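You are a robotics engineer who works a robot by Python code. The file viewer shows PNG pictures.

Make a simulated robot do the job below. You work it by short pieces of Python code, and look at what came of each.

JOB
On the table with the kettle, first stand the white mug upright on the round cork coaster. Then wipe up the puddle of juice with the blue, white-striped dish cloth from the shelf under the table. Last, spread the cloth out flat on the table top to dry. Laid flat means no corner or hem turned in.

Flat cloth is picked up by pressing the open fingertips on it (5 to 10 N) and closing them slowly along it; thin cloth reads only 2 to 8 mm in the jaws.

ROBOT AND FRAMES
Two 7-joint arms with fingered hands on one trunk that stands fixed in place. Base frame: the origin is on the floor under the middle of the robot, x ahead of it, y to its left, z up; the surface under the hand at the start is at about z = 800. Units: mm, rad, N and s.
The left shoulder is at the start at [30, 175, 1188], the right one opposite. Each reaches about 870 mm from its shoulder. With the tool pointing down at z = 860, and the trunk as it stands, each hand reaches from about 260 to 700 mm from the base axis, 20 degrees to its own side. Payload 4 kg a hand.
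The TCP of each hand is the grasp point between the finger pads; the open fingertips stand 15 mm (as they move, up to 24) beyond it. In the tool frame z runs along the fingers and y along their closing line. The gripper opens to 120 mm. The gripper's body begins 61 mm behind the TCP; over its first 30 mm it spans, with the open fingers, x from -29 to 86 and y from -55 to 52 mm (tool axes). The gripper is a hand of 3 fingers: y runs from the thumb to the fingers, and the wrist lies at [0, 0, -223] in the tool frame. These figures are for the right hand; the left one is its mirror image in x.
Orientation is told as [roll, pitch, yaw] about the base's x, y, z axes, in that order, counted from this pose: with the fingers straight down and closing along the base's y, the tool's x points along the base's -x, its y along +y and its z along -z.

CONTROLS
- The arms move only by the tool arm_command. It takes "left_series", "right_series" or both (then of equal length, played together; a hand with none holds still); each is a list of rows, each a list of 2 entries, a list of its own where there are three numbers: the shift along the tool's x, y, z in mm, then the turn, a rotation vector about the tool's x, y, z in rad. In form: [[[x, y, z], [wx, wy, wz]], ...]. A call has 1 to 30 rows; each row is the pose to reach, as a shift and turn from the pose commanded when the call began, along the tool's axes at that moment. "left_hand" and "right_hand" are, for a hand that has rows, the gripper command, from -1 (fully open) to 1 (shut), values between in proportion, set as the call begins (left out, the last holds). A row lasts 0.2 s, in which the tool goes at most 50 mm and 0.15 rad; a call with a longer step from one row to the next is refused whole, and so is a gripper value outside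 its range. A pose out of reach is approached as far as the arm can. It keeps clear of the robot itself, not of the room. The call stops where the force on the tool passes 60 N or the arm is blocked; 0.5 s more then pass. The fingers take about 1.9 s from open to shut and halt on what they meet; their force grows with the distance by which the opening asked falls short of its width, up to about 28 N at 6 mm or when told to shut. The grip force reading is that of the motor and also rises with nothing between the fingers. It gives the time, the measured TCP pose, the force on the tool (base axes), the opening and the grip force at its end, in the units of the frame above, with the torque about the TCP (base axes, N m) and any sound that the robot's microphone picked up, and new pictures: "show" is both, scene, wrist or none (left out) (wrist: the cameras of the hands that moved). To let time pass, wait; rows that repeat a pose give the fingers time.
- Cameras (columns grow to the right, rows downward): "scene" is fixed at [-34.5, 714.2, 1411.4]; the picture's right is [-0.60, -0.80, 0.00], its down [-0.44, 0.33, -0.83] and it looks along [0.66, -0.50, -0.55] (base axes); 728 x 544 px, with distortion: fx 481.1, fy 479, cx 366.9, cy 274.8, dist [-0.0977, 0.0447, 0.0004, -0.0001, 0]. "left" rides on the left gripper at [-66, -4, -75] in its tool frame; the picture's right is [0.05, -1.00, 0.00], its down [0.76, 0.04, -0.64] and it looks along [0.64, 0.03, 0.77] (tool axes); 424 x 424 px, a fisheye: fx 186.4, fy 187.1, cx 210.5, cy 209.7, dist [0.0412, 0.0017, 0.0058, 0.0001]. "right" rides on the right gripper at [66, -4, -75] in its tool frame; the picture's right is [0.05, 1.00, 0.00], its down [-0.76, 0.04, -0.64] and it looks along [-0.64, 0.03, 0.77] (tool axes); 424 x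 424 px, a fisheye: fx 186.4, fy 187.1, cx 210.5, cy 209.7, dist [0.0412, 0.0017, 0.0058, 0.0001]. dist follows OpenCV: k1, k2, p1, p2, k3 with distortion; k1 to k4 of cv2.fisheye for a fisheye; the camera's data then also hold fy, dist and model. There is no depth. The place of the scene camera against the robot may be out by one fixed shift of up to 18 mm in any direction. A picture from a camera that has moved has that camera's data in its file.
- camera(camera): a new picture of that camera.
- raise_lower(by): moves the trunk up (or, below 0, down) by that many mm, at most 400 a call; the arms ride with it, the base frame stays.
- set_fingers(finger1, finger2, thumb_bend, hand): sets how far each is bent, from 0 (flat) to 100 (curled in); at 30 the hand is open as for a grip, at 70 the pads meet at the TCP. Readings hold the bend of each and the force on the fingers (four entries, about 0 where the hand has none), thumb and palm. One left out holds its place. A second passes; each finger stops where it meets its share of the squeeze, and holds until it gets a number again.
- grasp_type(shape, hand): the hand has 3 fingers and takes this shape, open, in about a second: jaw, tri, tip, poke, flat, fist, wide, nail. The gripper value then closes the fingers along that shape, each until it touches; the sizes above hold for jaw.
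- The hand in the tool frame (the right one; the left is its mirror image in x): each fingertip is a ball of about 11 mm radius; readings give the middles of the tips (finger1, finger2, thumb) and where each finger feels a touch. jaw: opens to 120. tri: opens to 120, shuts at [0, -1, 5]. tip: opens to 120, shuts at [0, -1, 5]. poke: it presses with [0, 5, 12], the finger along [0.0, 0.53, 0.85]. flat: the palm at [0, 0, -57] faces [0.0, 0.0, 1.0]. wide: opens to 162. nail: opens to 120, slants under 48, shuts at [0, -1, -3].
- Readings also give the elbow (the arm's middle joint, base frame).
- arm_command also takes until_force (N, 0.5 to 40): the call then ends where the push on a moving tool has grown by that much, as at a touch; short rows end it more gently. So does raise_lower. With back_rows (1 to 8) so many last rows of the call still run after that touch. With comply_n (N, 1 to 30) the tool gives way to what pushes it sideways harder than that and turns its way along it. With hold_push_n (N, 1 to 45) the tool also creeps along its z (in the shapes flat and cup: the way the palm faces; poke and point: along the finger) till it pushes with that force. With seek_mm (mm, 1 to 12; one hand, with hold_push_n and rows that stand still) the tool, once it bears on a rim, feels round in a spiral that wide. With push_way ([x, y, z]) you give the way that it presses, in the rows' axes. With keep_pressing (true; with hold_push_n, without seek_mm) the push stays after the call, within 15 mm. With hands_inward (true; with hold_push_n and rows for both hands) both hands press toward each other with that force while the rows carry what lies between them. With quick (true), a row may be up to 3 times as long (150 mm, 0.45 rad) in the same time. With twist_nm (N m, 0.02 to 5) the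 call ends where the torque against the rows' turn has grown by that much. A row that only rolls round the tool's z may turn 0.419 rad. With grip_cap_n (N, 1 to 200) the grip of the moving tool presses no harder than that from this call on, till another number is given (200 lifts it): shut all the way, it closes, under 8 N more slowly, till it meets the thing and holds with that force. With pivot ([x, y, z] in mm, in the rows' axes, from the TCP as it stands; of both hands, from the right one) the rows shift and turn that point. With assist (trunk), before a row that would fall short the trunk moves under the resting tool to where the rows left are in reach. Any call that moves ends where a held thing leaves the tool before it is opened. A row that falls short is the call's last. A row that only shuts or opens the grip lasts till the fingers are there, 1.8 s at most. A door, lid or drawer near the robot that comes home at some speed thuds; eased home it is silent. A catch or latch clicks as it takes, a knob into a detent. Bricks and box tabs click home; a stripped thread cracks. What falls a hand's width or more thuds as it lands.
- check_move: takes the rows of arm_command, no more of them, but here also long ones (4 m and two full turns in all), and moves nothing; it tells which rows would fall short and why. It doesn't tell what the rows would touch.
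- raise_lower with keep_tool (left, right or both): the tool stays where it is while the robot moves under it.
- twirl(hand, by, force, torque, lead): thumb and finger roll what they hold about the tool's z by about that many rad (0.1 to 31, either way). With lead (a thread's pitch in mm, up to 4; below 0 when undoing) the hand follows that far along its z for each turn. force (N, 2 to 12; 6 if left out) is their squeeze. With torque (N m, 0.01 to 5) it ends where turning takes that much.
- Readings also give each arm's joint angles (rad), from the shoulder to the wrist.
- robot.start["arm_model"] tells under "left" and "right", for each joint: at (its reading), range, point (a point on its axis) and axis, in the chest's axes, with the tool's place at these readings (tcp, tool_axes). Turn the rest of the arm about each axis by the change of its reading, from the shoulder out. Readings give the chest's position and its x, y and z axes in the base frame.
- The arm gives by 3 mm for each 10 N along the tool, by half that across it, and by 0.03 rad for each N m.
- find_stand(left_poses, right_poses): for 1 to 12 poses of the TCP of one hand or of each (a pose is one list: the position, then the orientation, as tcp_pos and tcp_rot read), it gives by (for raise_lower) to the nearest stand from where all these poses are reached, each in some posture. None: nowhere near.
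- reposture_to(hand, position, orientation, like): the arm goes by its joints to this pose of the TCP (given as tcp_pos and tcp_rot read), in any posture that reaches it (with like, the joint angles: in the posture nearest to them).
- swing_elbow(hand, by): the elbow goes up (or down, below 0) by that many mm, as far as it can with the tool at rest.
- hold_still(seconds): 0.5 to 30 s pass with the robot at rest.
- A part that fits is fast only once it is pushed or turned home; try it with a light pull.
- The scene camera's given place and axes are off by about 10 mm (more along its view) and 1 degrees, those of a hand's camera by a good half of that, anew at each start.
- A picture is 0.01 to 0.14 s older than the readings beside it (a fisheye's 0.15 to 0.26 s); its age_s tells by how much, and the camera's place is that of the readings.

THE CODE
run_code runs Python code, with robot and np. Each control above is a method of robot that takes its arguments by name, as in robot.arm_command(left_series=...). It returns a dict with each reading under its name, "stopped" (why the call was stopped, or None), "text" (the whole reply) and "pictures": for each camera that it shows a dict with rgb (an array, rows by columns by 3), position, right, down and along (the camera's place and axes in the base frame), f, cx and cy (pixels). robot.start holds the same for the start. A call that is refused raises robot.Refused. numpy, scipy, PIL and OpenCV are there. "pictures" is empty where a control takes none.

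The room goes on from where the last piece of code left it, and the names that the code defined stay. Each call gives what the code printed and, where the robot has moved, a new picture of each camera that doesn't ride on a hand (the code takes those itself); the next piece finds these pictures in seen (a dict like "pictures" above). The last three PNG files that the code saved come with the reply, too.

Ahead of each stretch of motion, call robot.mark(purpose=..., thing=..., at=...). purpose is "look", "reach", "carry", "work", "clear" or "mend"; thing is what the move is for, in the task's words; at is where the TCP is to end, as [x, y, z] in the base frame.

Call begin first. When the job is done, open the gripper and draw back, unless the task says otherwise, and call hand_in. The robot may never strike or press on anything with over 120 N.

Request:
begin()

```text
The code runs in /workdir/runs/start0.
t: 0.0
left_tcp_pos: [358.1, 366.4, 1044.7]
left_tcp_rot: [0.0, 0.0, -0.001]
left_wrist_force: [0.0, 0.4, 0.0]
left_moment: [0.02, 0.01, -0.01]
left_opening: 120.0
left_grasp_force: 0.0
left_shape: jaw
left_bend: [30.0, 30.0, 30.0]
left_finger forces: [0.0, 0.0, 0.1, 0.0, 0.0, 0.0]
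left_fingertips: [[-15.1, 71.2, 4.6], [15.3, 71.8, 5.0], [0.5, -72.2, 2.7]]
left_joint angles: [0.267, 0.227, -0.192, 2.075, -0.412, 0.731, 1.414]
left_elbow: [133.2, 317.1, 1469.5]
right_tcp_pos: [510.6, -69.6, 1039.3]
right_tcp_rot: [0.0, -0.001, 0.001]
right_wrist_force: [0.3, 0.2, -0.6]
right_moment: [-0.01, 0.01, -0.01]
right_opening: 120.2
right_grasp_force: 0.1
right_shape: jaw
right_bend: [30.0, 30.0, 30.0]
right_finger forces: [0.1, 0.1, 0.0, 0.0, 0.0, 0.1]
right_fingertips: [[15.1, 69.5, 5.1], [-14.8, 69.7, 4.3], [0.0, -72.0, 2.6]]
right_joint angles: [-0.096, 0.754, 0.23, 1.597, -0.6, 0.995, -0.916]
right_elbow: [281.2, -218.6, 1403.7]
trunk travel left (down, up): [-250.0, 290.0]
chest position: [1.2, -1.5, 1187.5]
chest axes: [[1.0, 0.0, -0.0004], [0.0, 1.0, 0.0], [0.0004, 0.0, 1.0]]
at 0 s; pictures: scene
```

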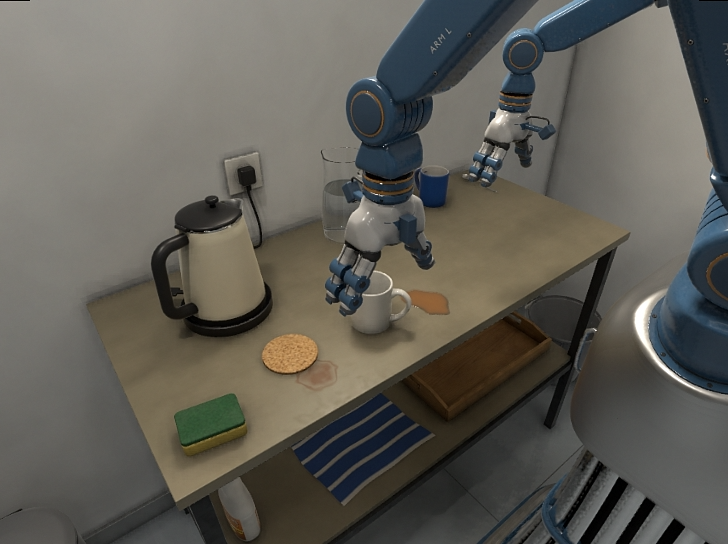

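```python
import numpy as np, cv2
from PIL import Image
print(robot.start.keys())
print(robot.start['arm_model'])
P={}
for c in ['scene','left','right']:
    r=robot.camera(camera=c)
    p=r['pictures'][c]; P[c]=p
    print(c,{k:v for k,v in p.items() if k!='rgb'})
def save(p,name,s=2,box=None):
    im=Image.fromarray(p['rgb'])
    if box: im=im.crop(box)
    im.resize((int(im.width*s),int(im.height*s)),Image.LANCZOS).save(name)
save(P['scene'],'s.png',2);save(P['left'],'l.png',2);save(P['right'],'r.png',2)
```

```text
dict_keys(['stopped', 'text', 't', 'left_tcp_pos', 'left_tcp_rot', 'left_wrist_force', 'left_moment', 'left_opening', 'left_grasp_force', 'left_shape', 'left_bend', 'left_finger forces', 'left_fingertips', 'left_joint angles', 'left_elbow', 'right_tcp_pos', 'right_tcp_rot', 'right_wrist_force', 'right_moment', 'right_opening', 'right_grasp_force', 'right_shape', 'right_bend', 'right_finger forces', 'right_fingertips', 'right_joint angles', 'right_elbow', 'trunk travel left (down, up)', 'chest position', 'chest axes', 'pictures', 'arm_model'])
{'left': {'at': [0.26704, 0.22637, -0.19216, 2.07467, -0.41242, 0.73112, 1.41302], 'range': [[-2.25147, 2.25147], [-1.46608, 2.05949], [-2.56563, 2.56563], [0.03491, 2.56563], [-2.86234, 2.86234], [-2.00713, 2.00713], [-3.00197, 3.00197]], 'point': [[29.6, 120.1, -150.1], [29.6, 175.0, 0.2], [51.1, 213.9, 89.6], [132.9, 316.7, 285.3], [219.7, 345.1, 234.2], [357.5, 367.0, 78.7], [357.5, 367.0, 8.7]], 'axis': [[-0.0003, 0.3429, 0.9394], [-0.2638, 0.9061, -0.3308], [-0.2161, -0.3898, -0.8952], [-0.4384, 0.858, -0.2677], [-0.6597, -0.1048, 0.7442], [-0.157, 0.9876, 0.0], [-0.0003, 0.0, 1.0]], 'slides': [False, False, False, False, False, False, False], 'tcp': [357.6, 367.0, -143.9], 'tool_axes': [[-1.0, 0.0, -0.0003], [0.0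, 1.0, 0.0], [0.0003, 0.0, -1.0]]}, 'right': {'at': [-0.09529, 0.75468, 0.23108, 1.59767, -0.60092, 0.99571, -0.9156], 'range': [[-2.25147, 2.25147], [-1.46608, 2.05949], [-2.56563, 2.56563], [0.03491, 2.56563], [-2.86234, 2.86234], [-2.00713, 2.00713], [-3.00197, 3.00197]], 'point': [[29.6, -120.2, -150.1], [29.6, -175.1, 0.2], [97.6, -193.9, 70.8], [281.1, -219.6, 216.6], [371.7, -175.6, 188.0], [510.8, -68.8, 74.5], [510.8, -68.8, 4.5]], 'axis': [[0.0003, 0.3429, -0.9394], [-0.0953, 0.9351, 0.3414], [0.6818, -0.1886, 0.7069], [-0.2589, 0.8415, 0.4742], [0.6656, 0.5112, -0.5437], [-0.6093, 0.7929, -0.0004], [0.0004, -0.0001, -1.0]], 'slides': [False, False, False, False, False, False, False], 'tcp': [510.9, -68.9, -148.1], 'tool_axes': [[-1.0, 0.0, -0.0004], [0.0, 1.0, -0.0001], [0.0004, -0.0001, -1.0]]}}
scene {'position': array([ -34.5,  714.2, 1411.4]), 'right': array([-0.6036, -0.7973,  0.    ]), 'down': array([-0.4402,  0.3332, -0.8338]), 'along': array([ 0.6648, -0.5032, -0.5521]), 'f': 481.1, 'cx': 366.9, 'cy': 274.8, 'fy': 479.0, 'dist': array([-0.0977,  0.0447,  0.0004, -0.0001,  0.    ]), 'model': 'radial', 'age_s': 0.021}
left {'position': array([ 423.7,  364. , 1120.3]), 'right': array([-5.300e-02, -9.986e-01, -8.000e-04]), 'down': array([-0.7634,  0.0399,  0.6447]), 'along': array([-0.6437,  0.0348, -0.7644]), 'f': 186.4, 'cx': 210.5, 'cy': 209.7, 'fy': 187.1, 'dist': array([0.0412, 0.0017, 0.0058, 0.0001]), 'model': 'fisheye', 'age_s': 0.208}
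right {'position': array([ 445.9,  -72.6, 1114.4]), 'right': array([-5.350e-02,  9.985e-01,  8.000e-04]), 'down': array([0.7651, 0.0404, 0.6427]), 'along': array([ 0.6418,  0.0349, -0.7661]), 'f': 186.4, 'cx': 210.5, 'cy': 209.7, 'fy': 187.1, 'dist': array([0.0412, 0.0017, 0.0058, 0.0001]), 'model': 'fisheye', 'age_s': 0.186}
at 0 s; pictures: s.png, l.png, r.png
```

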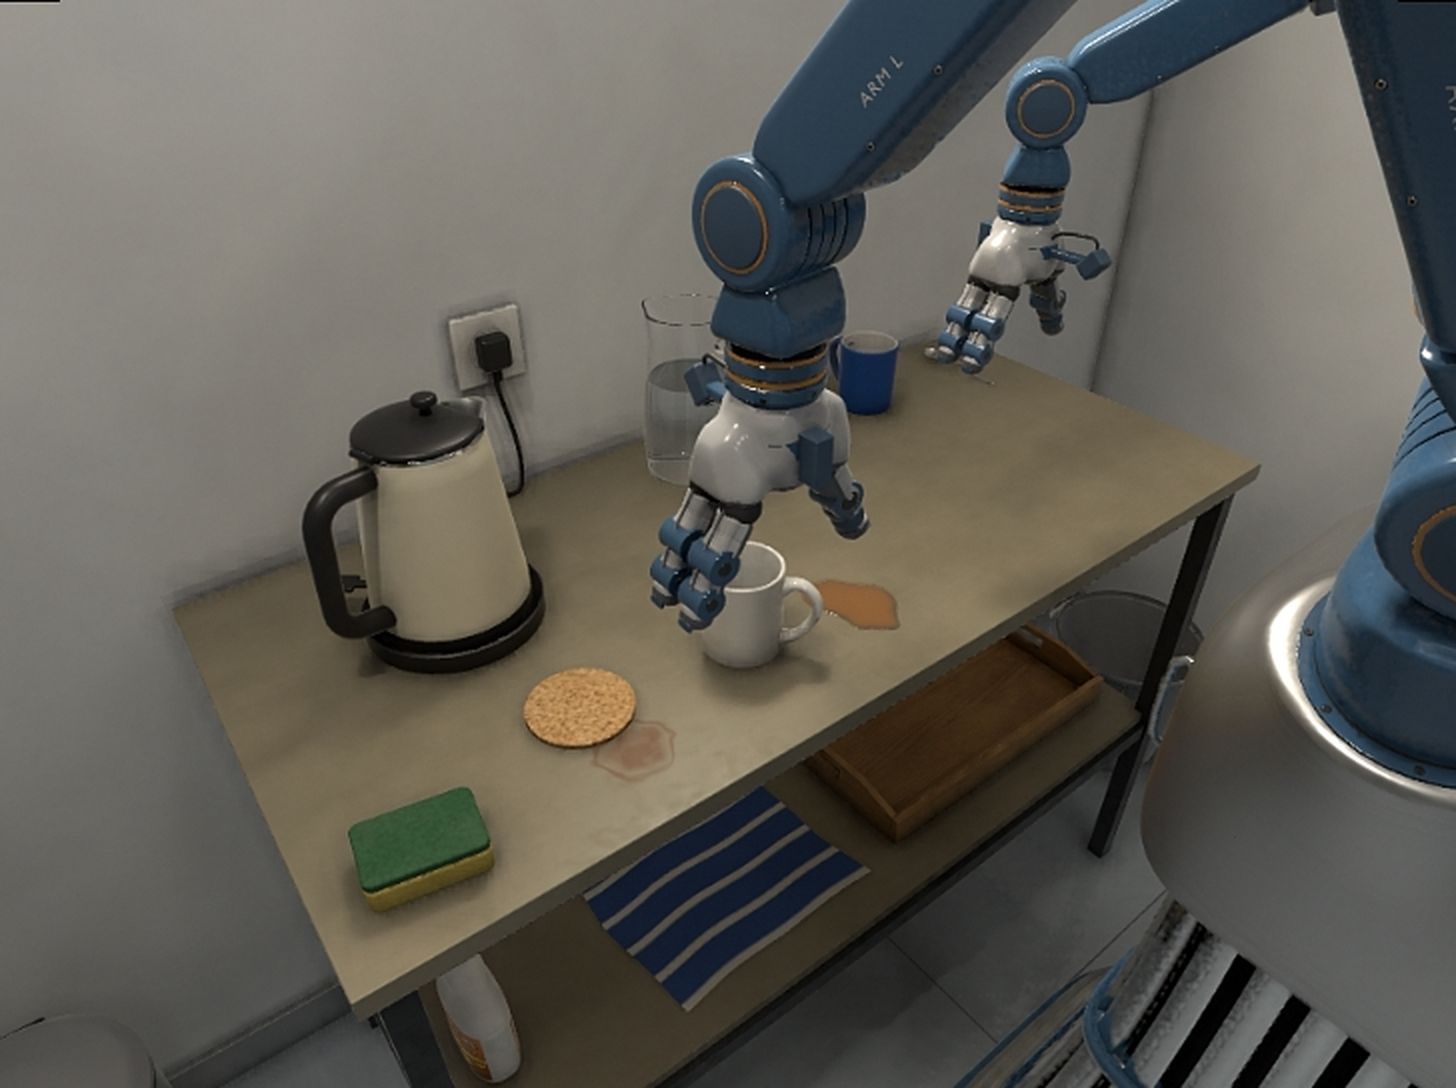

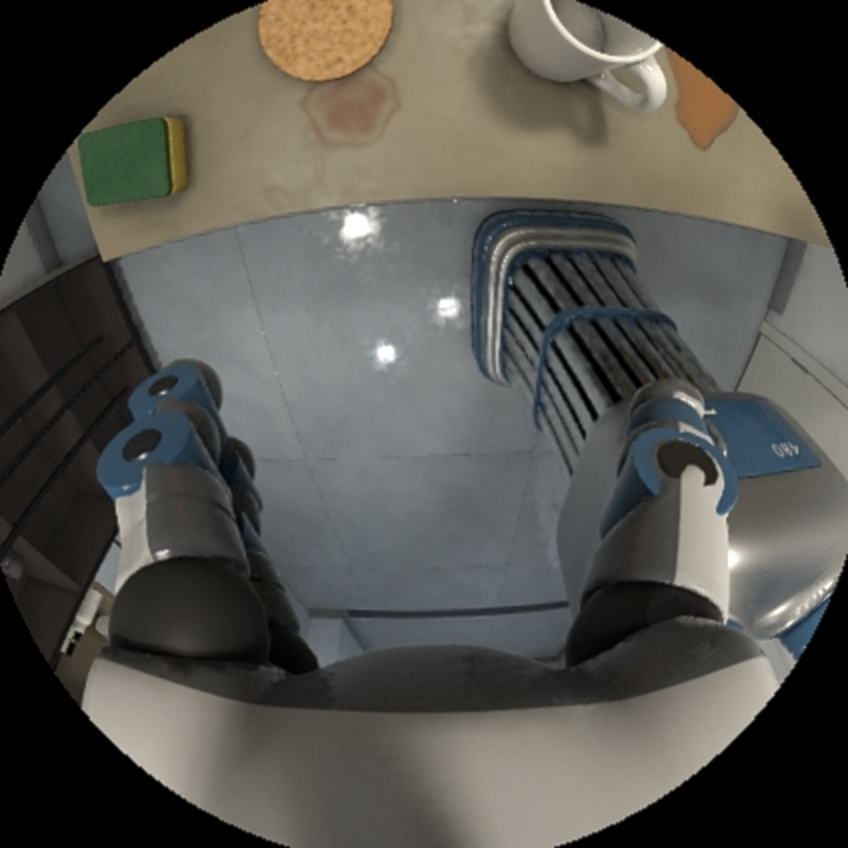

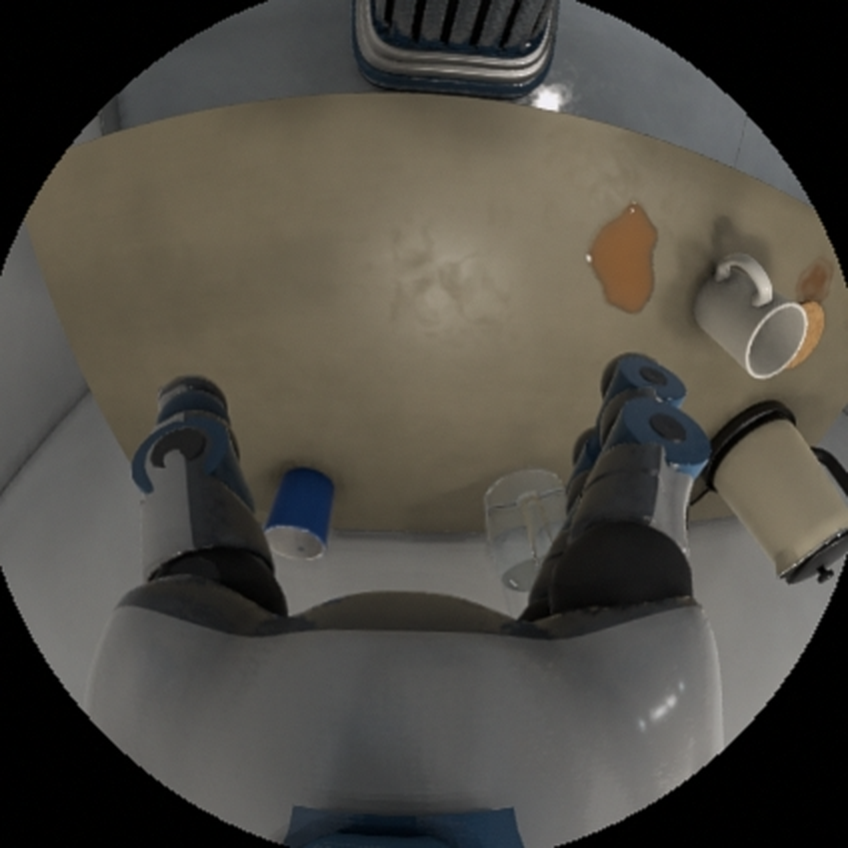

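```python
def ray(p,uv):
    K=np.array([[p['f'],0,p['cx']],[0,p['fy'],p['cy']],[0,0,1.]])
    pts=np.array(uv,float).reshape(-1,1,2)
    if p['model']=='fisheye':
        x=(pts[:,0,0]-p['cx'])/p['f']; y=(pts[:,0,1]-p['cy'])/p['fy']
        td=np.hypot(x,y); th=td.copy(); k=p['dist']
        for _ in range(30):
            th=td/(1+k[0]*th**2+k[1]*th**4+k[2]*th**6+k[3]*th**8)
        s=np.sin(th)/np.maximum(td,1e-9)
        d=np.stack([x*s,y*s,np.cos(th)],1)
    else:
        n=cv2.undistortPointsIter(pts,K,p['dist'],None,None,(cv2.TERM_CRITERIA_COUNT|cv2.TERM_CRITERIA_EPS,100,1e-9)).reshape(-1,2)
        d=np.c_[n,np.ones(len(n))]
    R=np.stack([p['right'],p['down'],p['along']],1)
    d=d@R.T
    return d/np.linalg.norm(d,axis=1,keepdims=True)
def onz(p,uv,z):
    d=ray(p,uv); o=np.array(p['position'])
    return o+d*((z-o[2])/d[:,2])[:,None]
def proj(p,X):
    X=np.array(X,float).reshape(-1,3)-p['position']
    R=np.stack([p['right'],p['down'],p['along']],1); c=X@R
    if p['model']=='fisheye':
        r=np.hypot(c[:,0],c[:,1]); th=np.arctan2(r,c[:,2]); k=p['dist']
        td=th*(1+k[0]*th**2+k[1]*th**4+k[2]*th**6+k[3]*th**8)
        return np.stack([p['cx']+p['f']*td*c[:,0]/r,p['cy']+p['fy']*td*c[:,1]/r],1)
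    K=np.array([[p['f'],0,p['cx']],[0,p['fy'],p['cy']],[0,0,1.]])
    return cv2.projectPoints(c,np.zeros(3),np.zeros(3),K,p['dist'])[0].reshape(-1,2)
def tri(obs):
    A=np.zeros((3,3));b=np.zeros(3);L=[]
    for p,uv in obs:
        d=ray(p,[uv])[0];o=np.array(p['position']);M=np.eye(3)-np.outer(d,d);A+=M;b+=M@o;L.append((M,o))
    X=np.linalg.solve(A,b)
    return X,[round(float(np.linalg.norm(M@(X-o))),1) for M,o in L]
np.set_printoptions(precision=1,suppress=True,linewidth=160)
S,Lc,Rc=P['scene'],P['left'],P['right']
h=lambda *a:(np.array(a,float).reshape(-1,2)+0.5)/2-0.5
print('puddle tip',tri([(S,h(899,628)[0]),(Lc,h(705,150)[0]),(Rc,h(635,202)[0])]))
print('puddle tip LR',tri([(Lc,h(705,150)[0]),(Rc,h(635,202)[0])]))
print('corner',tri([(S,h(355,1005)[0]),(Lc,h(103,261)[0])]))
print('stain',tri([(S,h(637,750)[0]),(Lc,h(352,108)[0]),(Rc,h(815,280)[0])]))
for z in (800,):
  print('table corners',onz(S,h(355,1005,1260,466,174,607,990,352),z))
  print('L edge',onz(Lc,h(103,261,250,223,450,198,650,211,800,238),z))
  print('R edge',onz(Rc,h(80,143,250,102,420,93,600,120,780,190),z))
  print('coaster',onz(S,h(580,706),z+5),onz(S,h(525,712,636,700,585,668,577,745),z+5))
  print('coaster L',onz(Lc,h(259,30,393,20,325,81),z+5))
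  print('puddle',onz(S,h(812,590,835,580,885,588,897,605,899,628,860,627,825,612),z))
  print('puddle R',onz(Rc,h(635,202,657,235,652,290,635,313,610,300,590,258,605,225),z))
  print('sponge',onz(S,h(350,830,468,788,492,843,368,893),z+30))
save(S,'a.png',5,(300,240,480,380)); save(S,'b.png',4,(200,370,480,544)); save(Rc,'c.png',6,(280,80,424,220))
```

```text
puddle tip (array([459.9, 116.2, 806.1]), [15.5, 11.7, 8.0])
puddle tip LR (array([453.6, 112. , 797.3]), [4.7, 4.7])
corner (array([392.1, 699.2, 807.1]), [10.0, 10.0])
stain (array([476.7, 415.4, 796.3]), [19.9, 12.5, 11.6])
table corners [[ 407.5  704.5  800. ]
 [ 434.3 -544.   800. ]
 [ 979.5  709.6  800. ]
 [ 928.  -559.8  800. ]]
L edge [[385.  696.1 800. ]
 [383.5 515.  800. ]
 [385.5 343.3 800. ]
 [384.4 163.5 800. ]
 [389.5 -45.4 800. ]]
R edge [[ 398.8 -385.7  800. ]
 [ 399.8 -206.5  800. ]
 [ 399.1  -76.   800. ]
 [ 398.5   64.4  800. ]
 [ 399.5  275.4  800. ]]
coaster [[573.4 432.1 805. ]] [[596.5 476.7 805. ]
 [549.3 386.4 805. ]
 [617.6 401.4 805. ]
 [531.  459.3 805. ]]
coaster L [[538.7 478.2 805. ]
 [528.2 379.  805. ]
 [487.2 432.2 805. ]]
puddle [[588.2 137.3 800. ]
 [587.1 104.7 800. ]
 [542.8  71.4 800. ]
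 [512.8  83.2 800. ]
 [483.3 109.9 800. ]
 [508.9 140.7 800. ]
 [550.  152.4 800. ]]
puddle R [[458.2 110.7 800. ]
 [482.  141.8 800. ]
 [534.9 154.9 800. ]
 [561.5 144.3 800. ]
 [552.4 112.1 800. ]
 [515.8  80.3 800. ]
 [484.1  87.2 800. ]]
sponge [[531.5 657.4 830. ]
 [517.5 564.7 830. ]
 [455.  573.5 830. ]
 [466.3 666.7 830. ]]
at 0 s; pictures: a.png, b.png, c.png
```

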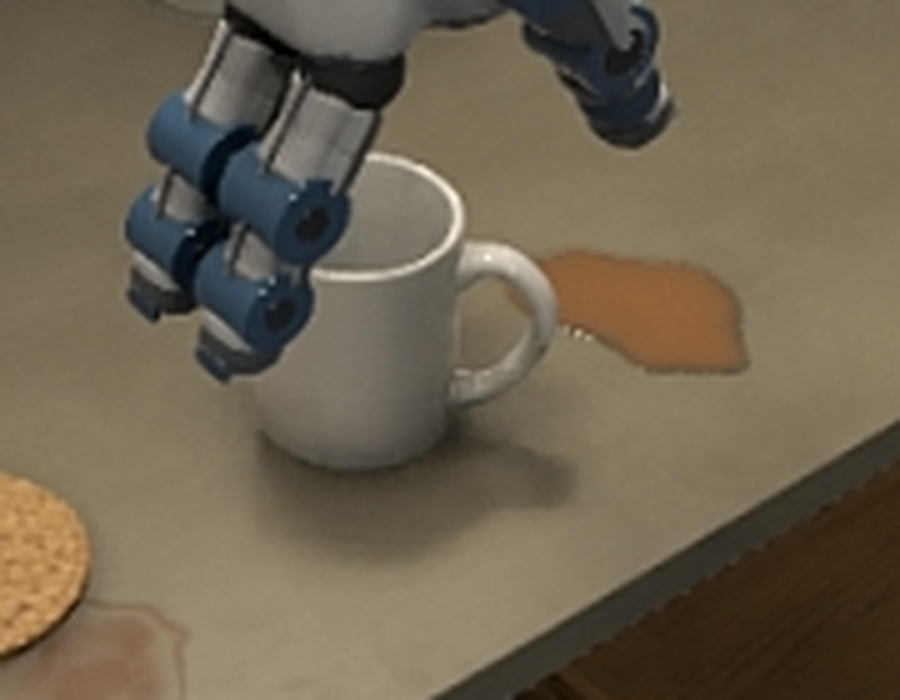

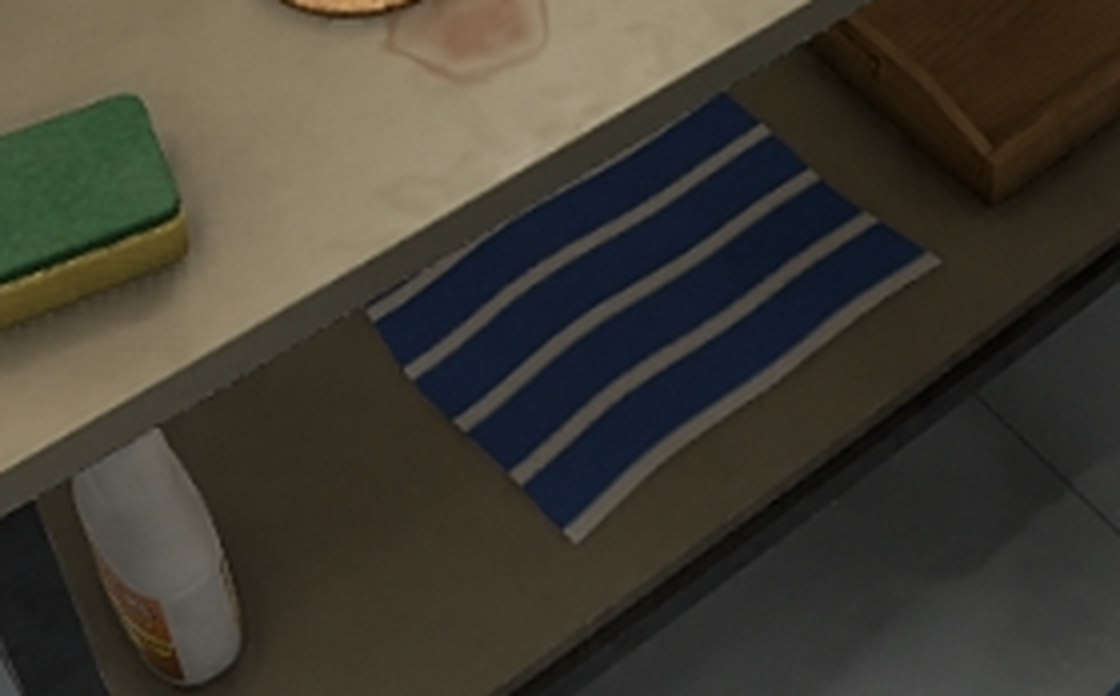

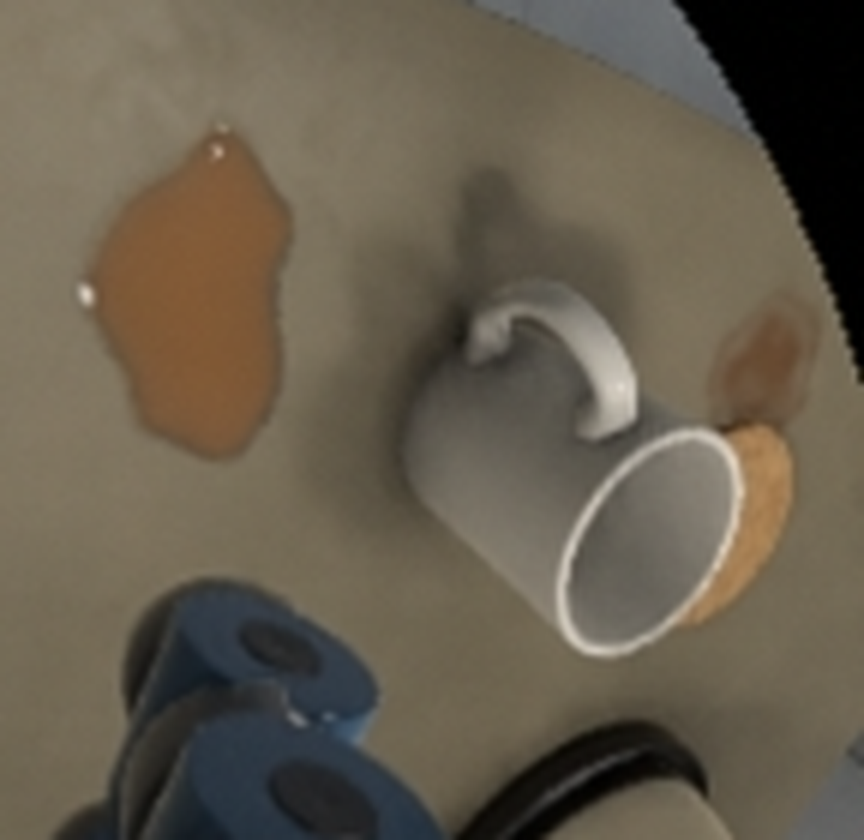

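```python
def grid(p,box,s,name,step=10,pts=None):
    im=np.array(Image.fromarray(p['rgb']).crop(box).resize(((box[2]-box[0])*s,(box[3]-box[1])*s),Image.BICUBIC)).copy()
    for u in range((box[0]//step+1)*step,box[2],step):
        x=int((u-box[0]+0.5)*s); cv2.line(im,(x,0),(x,8),(255,255,0),1); cv2.putText(im,str(u),(x-12,20),0,0.4,(255,255,0),1)
    for v in range((box[1]//step+1)*step,box[3],step):
        y=int((v-box[1]+0.5)*s); cv2.line(im,(0,y),(8,y),(255,255,0),1); cv2.putText(im,str(v),(10,y+4),0,0.4,(255,255,0),1)
    if pts is not None:
        for q in pts:
            cv2.circle(im,(int((q[0]-box[0]+0.5)*s),int((q[1]-box[1]+0.5)*s)),2,(255,0,0),-1)
    Image.fromarray(im).save(name)
def fromcrop(pts,box,s): return np.array(pts,float).reshape(-1,2)/s+np.array(box[:2])-0.5
rimR=fromcrop([700,433,735,460,738,510,700,590,650,640,605,655,570,635,562,585,590,510,645,452],(280,80),6)
rimS=fromcrop([375,157,420,168,455,195,461,220,440,255,390,276,350,279,315,273],(300,240),5)
def circfit(X):
    A=np.c_[2*X[:,0],2*X[:,1],np.ones(len(X))]; b=(X[:,:2]**2).sum(1); c=np.linalg.lstsq(A,b,rcond=None)[0]
    r=np.sqrt(c[2]+c[0]**2+c[1]**2); return c[:2],round(r,1),round(np.std(np.hypot(X[:,0]-c[0],X[:,1]-c[1])),2)
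for z in (885,895,905):
    print(z,circfit(onz(Rc,rimR,z)),circfit(onz(S,rimS,z)))
save(Lc,'a.png',6,(230,0,390,100)); save(S,'b.png',4,(480,200,680,460)); save(S,'c.png',4,(300,0,580,330))
```

```text
885 (array([530.2, 253.6]), np.float64(38.1), np.float64(0.69)) (array([573.9, 245.5]), np.float64(42.1), np.float64(0.44))
895 (array([526.6, 239.4]), np.float64(36.4), np.float64(0.66)) (array([562.3, 254.4]), np.float64(41.3), np.float64(0.43))
905 (array([522.9, 225.2]), np.float64(34.7), np.float64(0.63)) (array([550.8, 263.3]), np.float64(40.5), np.float64(0.42))
at 0 s; pictures: a.png, b.png, c.png
```

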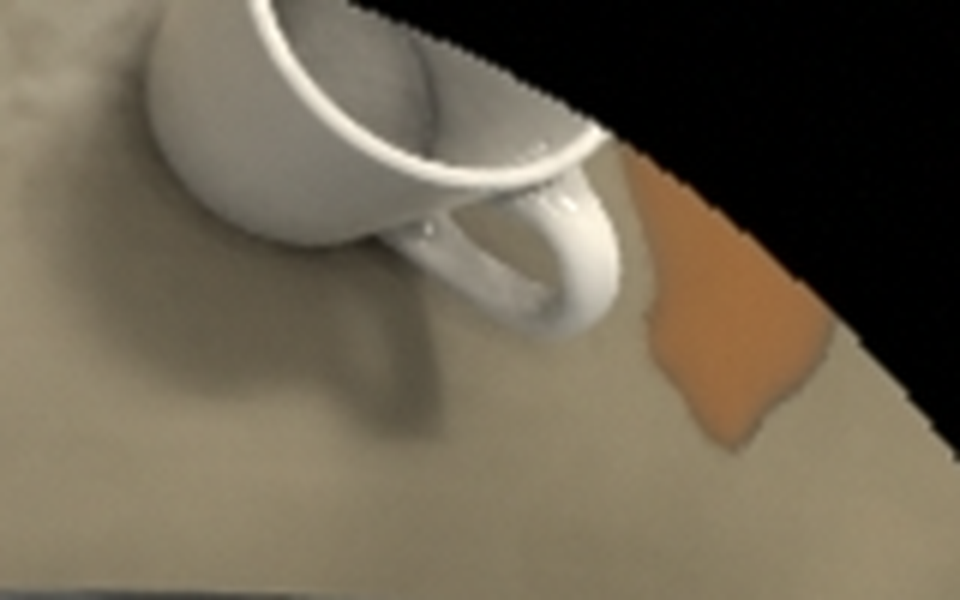

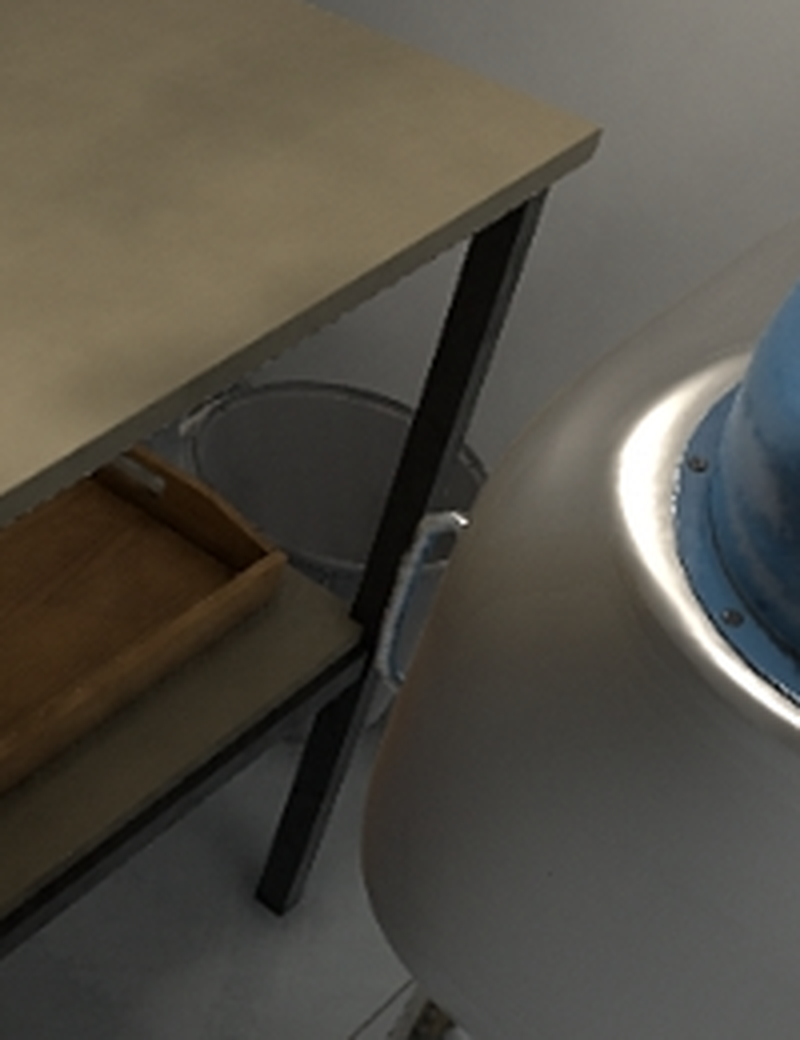

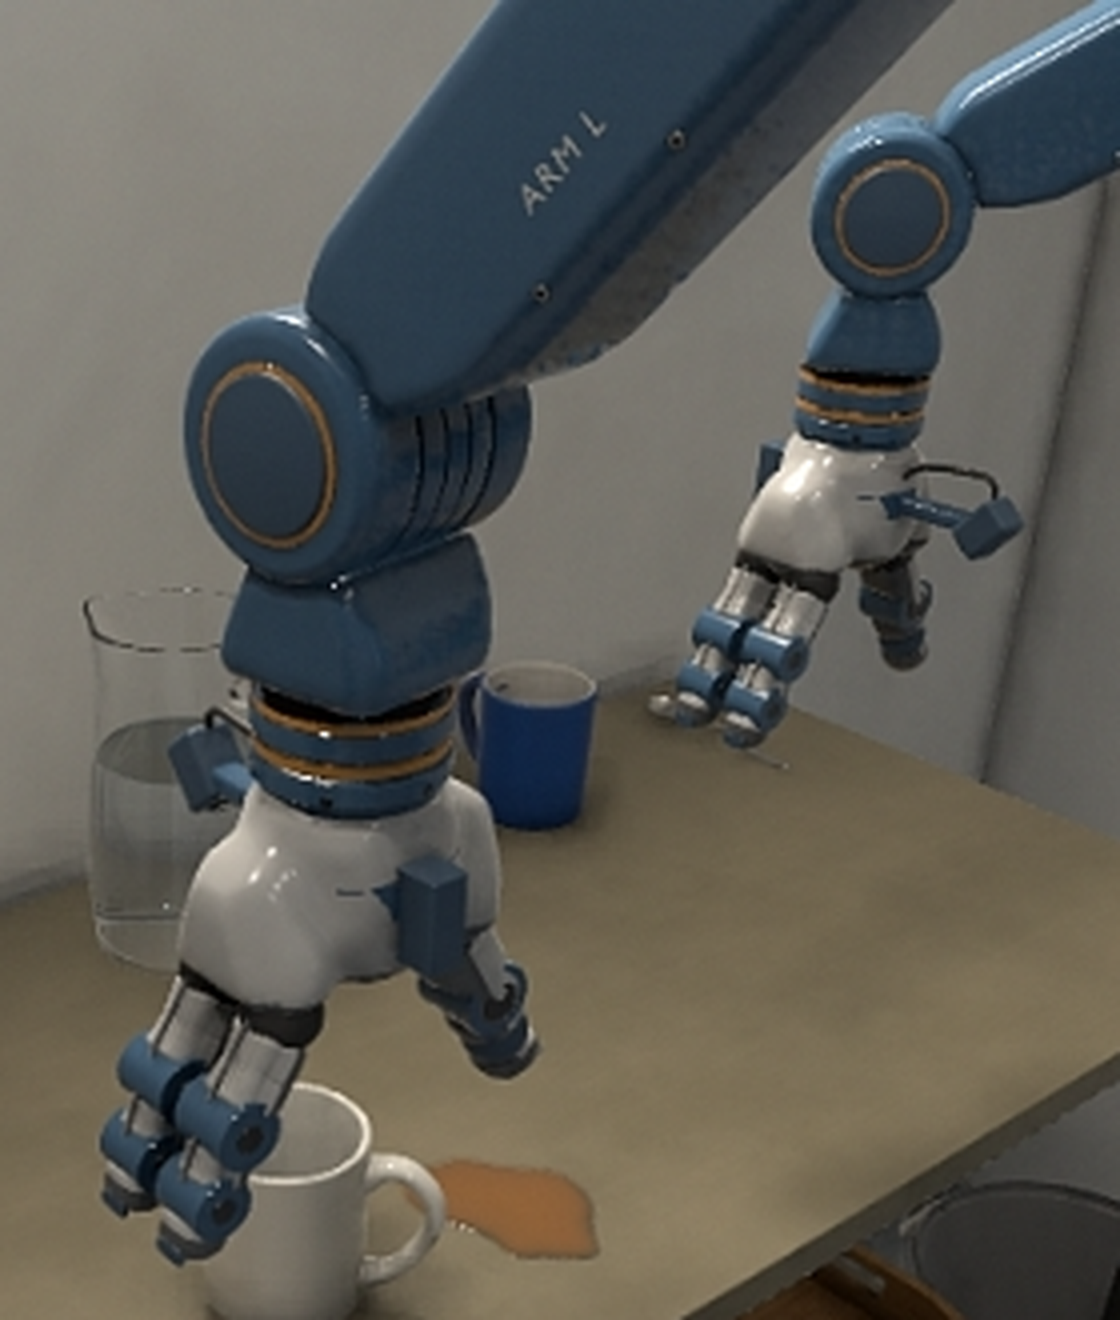

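```python
from scipy.optimize import least_squares
from scipy.spatial.transform import Rotation as Rot
def corr(p,c):
    # c: shift (camera axes) and rotation (camera axes)
    q=dict(p); R=np.stack([p['right'],p['down'],p['along']],1)
    U,_,Vt=np.linalg.svd(R); R=U@Vt
    q['position']=np.array(p['position'])+R@c[:3]
    R2=R@Rot.from_rotvec(c[3:6]).as_matrix()
    q['right'],q['down'],q['along']=R2.T
    return q
rimL=fromcrop([260,5,285,70,340,130,410,168,480,180,550,163,600,133],(230,0),6)
# coaster outline by colour
def outline(p,seed,box,thr=None):
    im=p['rgb'].astype(np.float32); s=4
    c=cv2.resize(im[box[1]:box[3],box[0]:box[2]],None,fx=s,fy=s,interpolation=cv2.INTER_CUBIC)
    f=cv2.GaussianBlur((c[...,0]-c[...,2])/(c.sum(2)+1),(0,0),2)
    x,y=int((seed[0]-box[0])*s),int((seed[1]-box[1])*s)
    v=np.median(f[y-8:y+8,x-8:x+8]); bg=np.median(np.r_[f[0],f[-1],f[:,0],f[:,-1]])
    m=(f>((v+bg)/2 if thr is None else thr)).astype(np.uint8)
    n,lab=cv2.connectedComponents(m); m=(lab==lab[y,x]).astype(np.uint8)
    cs=max(cv2.findContours(m,cv2.RETR_EXTERNAL,cv2.CHAIN_APPROX_NONE)[0],key=len).reshape(-1,2)
    return (cs+0.5)/s-0.5+np.array(box[:2])
coS=outline(S,(290,353),(250,325,330,385))[::20]
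coL=outline(Lc,(162,15),(120,0,205,50))[::15]; coL=coL[coL[:,1]>10]
puS=outline(S,(432,302),(395,280,460,325)); puR=outline(Rc,(312,130),(285,90,340,165))
edgeS=h(355,1005,584,866,1260,466); edgeS=np.r_[h(355,1005,1260,466),fromcrop([0,497,400,244],(480,200),4),fromcrop([0,472,400,243,790,14],(200,370),4)]
edgeS=np.r_[h(355,1005),fromcrop([601,128,0,497],(480,200),4),fromcrop([0,472,400,243,790,14],(200,370),4)]
edgeL=h(103,261,250,223,450,198,650,211,800,238); edgeR=h(80,143,250,102,420,93,600,120,780,190)
hubL=fromcrop([268,456],(300,0),4); hubR=fromcrop([892,218],(300,0),4)
WL=np.array([358.1,366.4,1044.7+223]);WR=np.array([510.6,-69.6,1039.3+223])
def res(x,verbose=False):
    s,l,r=corr(S,x[0:6]),corr(Lc,x[6:12]),corr(Rc,x[12:18])
    zt,xe,sl,y0,y1,xb,cx,cy,cr,mx,my,mr,mz,d,lx,ly=x[18:34]
    o=[x[0:3]/14,x[3:6]/0.015,x[6:9]/4,x[9:12]/0.008,x[12:15]/4,x[15:18]/0.008,[(zt-800)/5,sl/0.02,(d-42)/10]]
    for p,e in((s,edgeS),(l,edgeL),(r,edgeR)):
        X=onz(p,e,zt); o.append((X[:,0]-xe-sl*X[:,1])/2.5)
    ex=np.array([1,-sl,0]);ey=np.array([sl,1,0]);O=np.array([xe,0,zt])
    C=[O+ey*y0,O+ey*y1,O+ey*y0+ex*xb,O+ey*y1+ex*xb]
    o.append((proj(s,C[:3])-h(355,1005,1260,466,174,607)).ravel()/0.8)
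    X=onz(s,fromcrop([790,697,1110,848],(300,0),4),zt); o.append(((X-O)@ey-y1)/6)
    o.append((proj(l,C[0])-h(103,261)).ravel()/1)
    X=onz(r,h(28,220,90,390),zt); o.append(((X-O)@ey-y1)/10)
    for p,e in((s,coS),(l,coL)):
        X=onz(p,e,zt+4); o.append((np.hypot(X[:,0]-cx,X[:,1]-cy)-cr)/3)
    for p,e in((s,rimS),(l,rimL),(r,rimR)):
        X=onz(p,e,mz); o.append((np.hypot(X[:,0]-mx,X[:,1]-my)-mr)/2)
    a=[onz(p,e,zt)[0] for p,e in((s,h(899,628)),(l,h(705,150)),(r,h(635,202)))]
    o+= [(a[0]-a[1])[:2]/2.5,(a[0]-a[2])[:2]/2.5]
    o.append((proj(s,WL+d*np.array([-0.157,0.9876,0]))-hubL).ravel()/0.8)
    o.append((proj(s,WR+d*np.array([-0.6093,0.7929,0]))-hubR).ravel()/0.8)
    o.append((proj(s,[lx,ly,0])-fromcrop([281,914],(480,200),4)).ravel()/1)
    X=proj(s,[[lx,ly,z] for z in np.linspace(600,790,200)]); o.append([np.min(np.linalg.norm(X-fromcrop([533,198],(480,200),4),axis=1))/1])
    if verbose:
        for k in o: print(np.array(k))
    return np.concatenate([np.ravel(k) for k in o])
x0=np.r_[np.zeros(18),800,395,0,700,-545,550,545,430,50,530,255,39,890,42,430,-510]
sol=least_squares(res,x0,x_scale=np.r_[[1,1,1,.001,.001,.001]*3,1,1,.001,np.ones(13)]); x=sol.x
np.set_printoptions(precision=3); print(x[:18].reshape(3,6)); print(dict(zip('zt,xe,sl,y0,y1,xb,cx,cy,cr,mx,my,mr,mz,d,lx,ly'.split(','),np.round(x[18:],3))));np.set_printoptions(precision=1)
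res(x,True)
CS,CL,CR=x[0:6].copy(),x[6:12].copy(),x[12:18].copy()
s=corr(S,CS)
for z in (300,350,400,450,500):
    print(z,'shelf edge',onz(s,np.r_[fromcrop([362,630,0,925],(480,200),4),fromcrop([1115,238,500,693],(200,370),4)],z)[:,:2].ravel(),'cloth',onz(s,fromcrop([575,543,943,260,365,310,722,90],(200,370),4),z)[:,:2].ravel())
```

```text
[[13.888 -4.034  3.982 -0.029  0.006  0.004]
 [ 0.826 -3.245  1.479  0.002 -0.005 -0.001]
 [-0.262 -0.478 -8.53   0.006  0.007  0.004]]
{'zt': np.float64(795.28), 'xe': np.float64(388.988), 'sl': np.float64(-0.003), 'y0': np.float64(697.617), 'y1': np.float64(-502.768), 'xb': np.float64(545.885), 'cx': np.float64(541.168), 'cy': np.float64(429.575), 'cr': np.float64(51.928), 'mx': np.float64(523.258), 'my': np.float64(258.236), 'mr': np.float64(38.543), 'mz': np.float64(891.238), 'd': np.float64(33.62), 'lx': np.float64(400.992), 'ly': np.float64(-458.849)}
[ 1.  -0.3  0.3]
[-1.9  0.4  0.2]
[ 0.2 -0.8  0.4]
[ 0.3 -0.7 -0.1]
[-0.1 -0.1 -2.1]
[0.8 0.9 0.5]
[-0.9 -0.1 -0.8]
[-0.4  0.6  0.3  0.7  0.4  0.4]
[ 0.3 -0.7 -0.2 -1.   0.6]
[-0.   0.4  0.1 -0.1  0.3]
[-0.4 -0.7 -0.2 -0.8 -0.3  0.1]
[-2.3  1.8]
[0.8 0.1]
[ 0.4 -0.3]
[ 0.6  0.2  0.3  0.3  0.2  0.  -0.1 -0.3 -0.2 -0.1  0.1  0.1  0.2  0.1 -0.   0.3  0.5  0.3  0.4 -0.  -0.2 -0.5 -0.4 -0.2 -0.1 -0.1  0.1 -0.1 -0.1]
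[-0.2 -0.2 -0.2 -0.2 -0.2 -0.1 -0.1 -0.3 -0.2 -0.1 -0.3  0.1  0.2  0.1  0.1  0.4  0.2  0.1  0.1  0.  -0.2 -0.2 -0.2 -0.2 -0.2]
[ 0.2  0.3  0.1 -0.3 -0.3 -0.3 -0.2 -0.4]
[ 0.   0.6  0.7  0.3 -0.  -0.5 -0.2]
[ 0.3  0.4  0.1 -0.9 -0.   0.2 -0.   0.   0.1 -0.1]
[-1.1  1.4]
[-1.1 -0.9]
[-0.1  0. ]
[0.6 0. ]
[-0.3 -0.1]
[0.2]
300 shelf edge [ 435.  -504.9  424.8  -50.9  431.   -52.6  429.8  460.7] cloth [478.3 374.  492.   54.5 698.7 390.3 704.3  78.8]
350 shelf edge [ 413.7 -450.8  404.   -17.2  409.9  -18.8  408.8  471.4] cloth [455.1 388.6 468.2  83.5 665.6 404.2 671.  106.7]
400 shelf edge [ 392.5 -396.6  383.1   16.5  388.8   15.   387.8  482.2] cloth [431.8 403.3 444.3 112.5 632.5 418.1 637.6 134.6]
450 shelf edge [ 371.2 -342.5  362.3   50.3  367.7   48.8  366.7  492.9] cloth [408.6 417.9 420.5 141.5 599.3 432.  604.2 162.5]
500 shelf edge [ 349.9 -288.3  341.5   84.   346.6   82.6  345.7  503.7] cloth [385.4 432.5 396.7 170.5 566.2 445.9 570.8 190.4]
at 0 s; pictures: none, as the robot has not moved
```

```python
R0=np.diag([-1.,1,-1])
def RM(rpy): return Rot.from_euler('xyz',rpy).as_matrix()@R0
def RPY(R): return Rot.from_matrix(R@R0).as_euler('xyz')
from scipy.spatial.transform import Slerp
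from scipy.interpolate import CubicSpline, PchipInterpolator
ST=dict(robot.start)
def upd(r):
    global ST
    ST={**ST,**{k:v for k,v in r.items()}}; return r
def pose(hd): return np.array(ST[hd+'_tcp_pos'],float),RM(ST[hd+'_tcp_rot'])
def path(hd,wps,vmax=40,wmax=0.12,n=None,ease=True,start=None):
    """wps: list of (pos,R). Smooth path through them, returns list of (pos,R)"""
    p0,Rs=start if start else pose(hd)
    ps=[p0]+[np.array(w[0],float) for w in wps]; Rl=[Rs]+[w[1] for w in wps]
    seg=[max(np.linalg.norm(ps[i+1]-ps[i])/vmax,Rot.from_matrix(Rl[i].T@Rl[i+1]).magnitude()/wmax,1e-3) for i in range(len(wps))]
    t=np.r_[0,np.cumsum(seg)]
    f=PchipInterpolator(t,np.array(ps)); sl=Slerp(t,Rot.from_matrix(np.array(Rl)))
    if n is None: n=int(np.ceil(t[-1]))+(2 if ease else 0)
    v=np.ones(n)
    if ease and n>=5: v[0]=v[-1]=0.35; v[1]=v[-2]=0.8
    u=np.minimum(np.cumsum(v)/v.sum()*t[-1],t[-1])
    return [(f(a),sl(a).as_matrix()) for a in u]
def rows(hd,pl,start=None):
    p0,Rs=start if start else pose(hd)
    return [[(Rs.T@(p-p0)).tolist(),Rot.from_matrix(Rs.T@R).as_rotvec().tolist()] for p,R in pl]
def show(r,hs=('left','right')):
    print('t',r.get('t'),'stopped',r.get('stopped'))
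    for hd in hs:
        print(hd,*[f"{k}={r.get(hd+'_'+k)}" for k in('tcp_pos','tcp_rot','wrist_force','opening','grasp_force','elbow','finger forces')])
def go(hd,wps,grip=None,vmax=40,wmax=0.12,n=None,ease=True,hold=0,**kw):
    pl=path(hd,wps,vmax,wmax,n,ease); pl=pl+[pl[-1]]*hold
    a={hd+'_series':rows(hd,pl)}
    if grip is not None: a[hd+'_hand']=grip
    r=upd(robot.arm_command(**a,**kw)); show(r,(hd,)); return r
def cam(c):
    r=robot.camera(camera=c); return r['pictures'][c]
s,l,r_=corr(S,CS),corr(Lc,CL),corr(Rc,CR)
hp,e=tri([(s,fromcrop([550,315],(300,240),5)[0]),(l,fromcrop([575,310],(230,0),6)[0]),(r_,fromcrop([560,295],(280,80),6)[0])])
print(hp,e,np.degrees(np.arctan2(hp[1]-258,hp[0]-523)))
yaw=np.arctan2(hp[1]-258,hp[0]-523)+np.pi
print(yaw)
yawM=float(np.clip(yaw,0.3,0.8))
robot.mark(purpose='reach',thing='white mug',at=[523,258,868])
r=go('left',[([523,258,945],RM([0,0,yawM]))])
L1=cam('left'); S1=cam('scene'); save(L1,'l.png',2)
```

```text
[467.1 211.1 856.8] [0.3, 2.3, 2.5] -139.9953697091853
0.6982125146177731
t 2.2 stopped None
left tcp_pos=[525.3, 258.3, 944.4] tcp_rot=[-0.004, -0.001, 0.697] wrist_force=[0.3, 1.0, -1.5] opening=120.0 grasp_force=0.0 elbow=[298.5, 250.7, 1374.9] finger forces=[0.1, 0.0, 0.0, 0.0, 0.0, 0.0]
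at 2 s; pictures: scene, l.png
```

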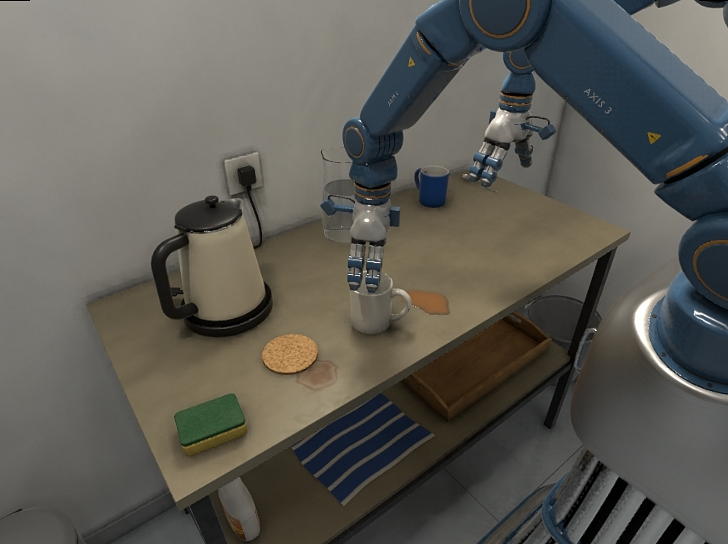

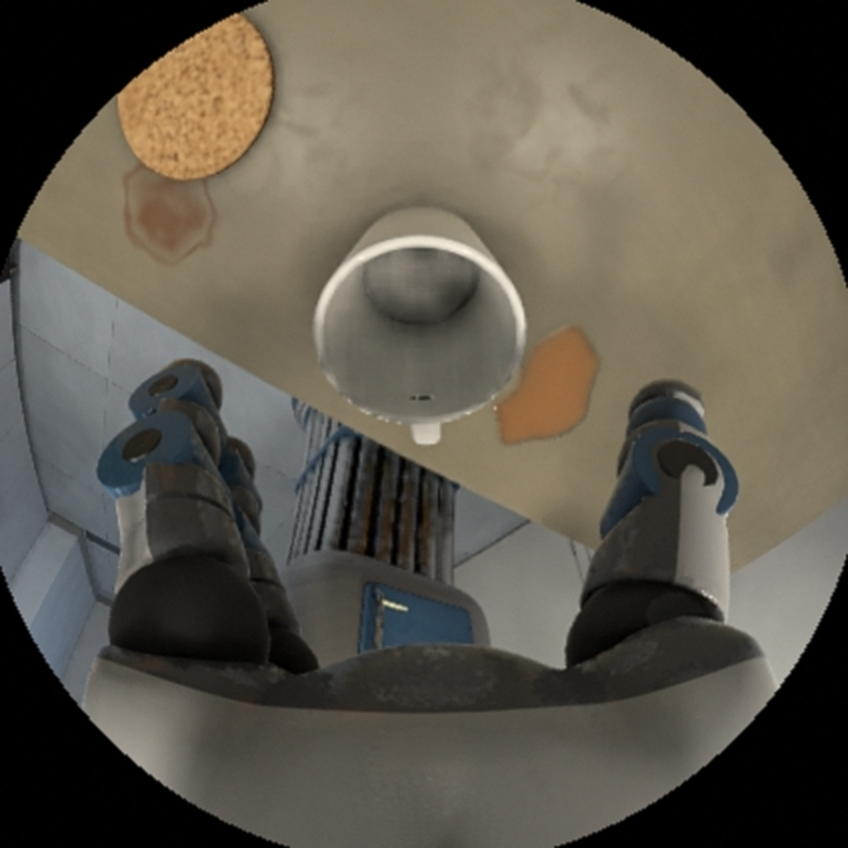

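```python
rimL1=h(420,241,370,250,335,280,319,325,326,370,355,402,400,420,450,419,490,402,515,370,521,325,505,280,465,249)
coL1=outline(L1,(98,50),(50,0,150,100))[::15]; coL1=coL1[np.hypot(coL1[:,0]-211.5,coL1[:,1]-211.5)<218]
edgeL1=h(22,240,120,297,290,393,450,482,590,544)
def res2(x,verbose=False):
    o=[res(x)]
    l0=corr(Lc,x[6:12]); l=corr(L1,x[6:12]); r=corr(Rc,x[12:18]); s=corr(S,x[:6])
    zt,xe,sl,y0,y1,xb,cx,cy,cr,mx,my,mr,mz,d,lx,ly=x[18:34]
    X=onz(l,edgeL1,zt); o.append((X[:,0]-xe-sl*X[:,1])/2)
    X=onz(l,coL1,zt+4); o.append((np.hypot(X[:,0]-cx,X[:,1]-cy)-cr)/2)
    X=onz(l,rimL1,mz); o.append((np.hypot(X[:,0]-mx,X[:,1]-my)-mr)/1)
    o.append((onz(l,h(503,444),zt)-onz(l0,h(705,150),zt))[0,:2]/2)
    o.append((onz(l,h(170,264),zt)-onz(l0,h(325,146),zt))[0,:2]/10)
    if verbose:
        for k in o[1:]: print(k)
    return np.concatenate(o)
sol=least_squares(res2,x,x_scale=np.r_[[1,1,1,.001,.001,.001]*3,1,1,.001,np.ones(13)]); x=sol.x
np.set_printoptions(precision=3); print(x[:18].reshape(3,6)); print(dict(zip('zt,xe,sl,y0,y1,xb,cx,cy,cr,mx,my,mr,mz,d,lx,ly'.split(','),np.round(x[18:],3).tolist())));np.set_printoptions(precision=1)
res2(x,True)
print(circfit(onz(L1,rimL1,893)),circfit(onz(L1,coL1,802)))
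CS,CL,CR=x[0:6].copy(),x[6:12].copy(),x[12:18].copy()
ft=np.array(ST['left_fingertips']); p,R=pose('left'); 
grid(L1,(0,0,424,424),2,'l.png',50,np.r_[proj(corr(L1,CL),p+ft@R.T),coL1])
```

```text
[[ 11.744  -3.698   6.309  -0.028   0.008   0.004]
 [ -3.12   -2.734   1.056  -0.005  -0.003   0.004]
 [  1.649  -0.165 -10.383   0.007   0.009   0.008]]
{'zt': 799.644, 'xe': 388.166, 'sl': -0.001, 'y0': 696.703, 'y1': -495.279, 'xb': 540.139, 'cx': 537.691, 'cy': 430.722, 'cr': 52.49, 'mx': 522.558, 'my': 261.034, 'mr': 39.027, 'mz': 893.661, 'd': 35.267, 'lx': 402.089, 'ly': -460.641}
[ 2.4  2.6  1.9 -1.4  1.6]
[-2.5 -2.5 -2.7 -2.8 -2.9 -2.9 -2.4  0.1  2.9  5.4  5.6  2.8 -0.3 -2.2 -2.5 -2.4 -0.6  0.5  1.9  4.1  6.2  5.9  4.8  4.   2.7  2.2 -0.1 -1.6 -2.2 -2.5 -2.1
 -2.2 -2.  -1.8 -1.5 -1.2 -0.9 -0.6 -0.4 -0.2  0.1  0.3  0.3  0.5  0.5  0.5  0.6  0.7  0.8  1.   0.9  1.1  1.1  1.1]
[-0.2  0.7  0.2 -0.5  0.2 -0.3 -0.8 -0.2  1.1  0.4 -0.8 -0.   0.2]
[0.2 1. ]
[ 0.2 -3.9]
(array([522.9, 256.8]), np.float64(39.9), np.float64(0.52)) (array([536.5, 430.2]), np.float64(53.6), np.float64(5.06))
at 2 s; pictures: l.png
```

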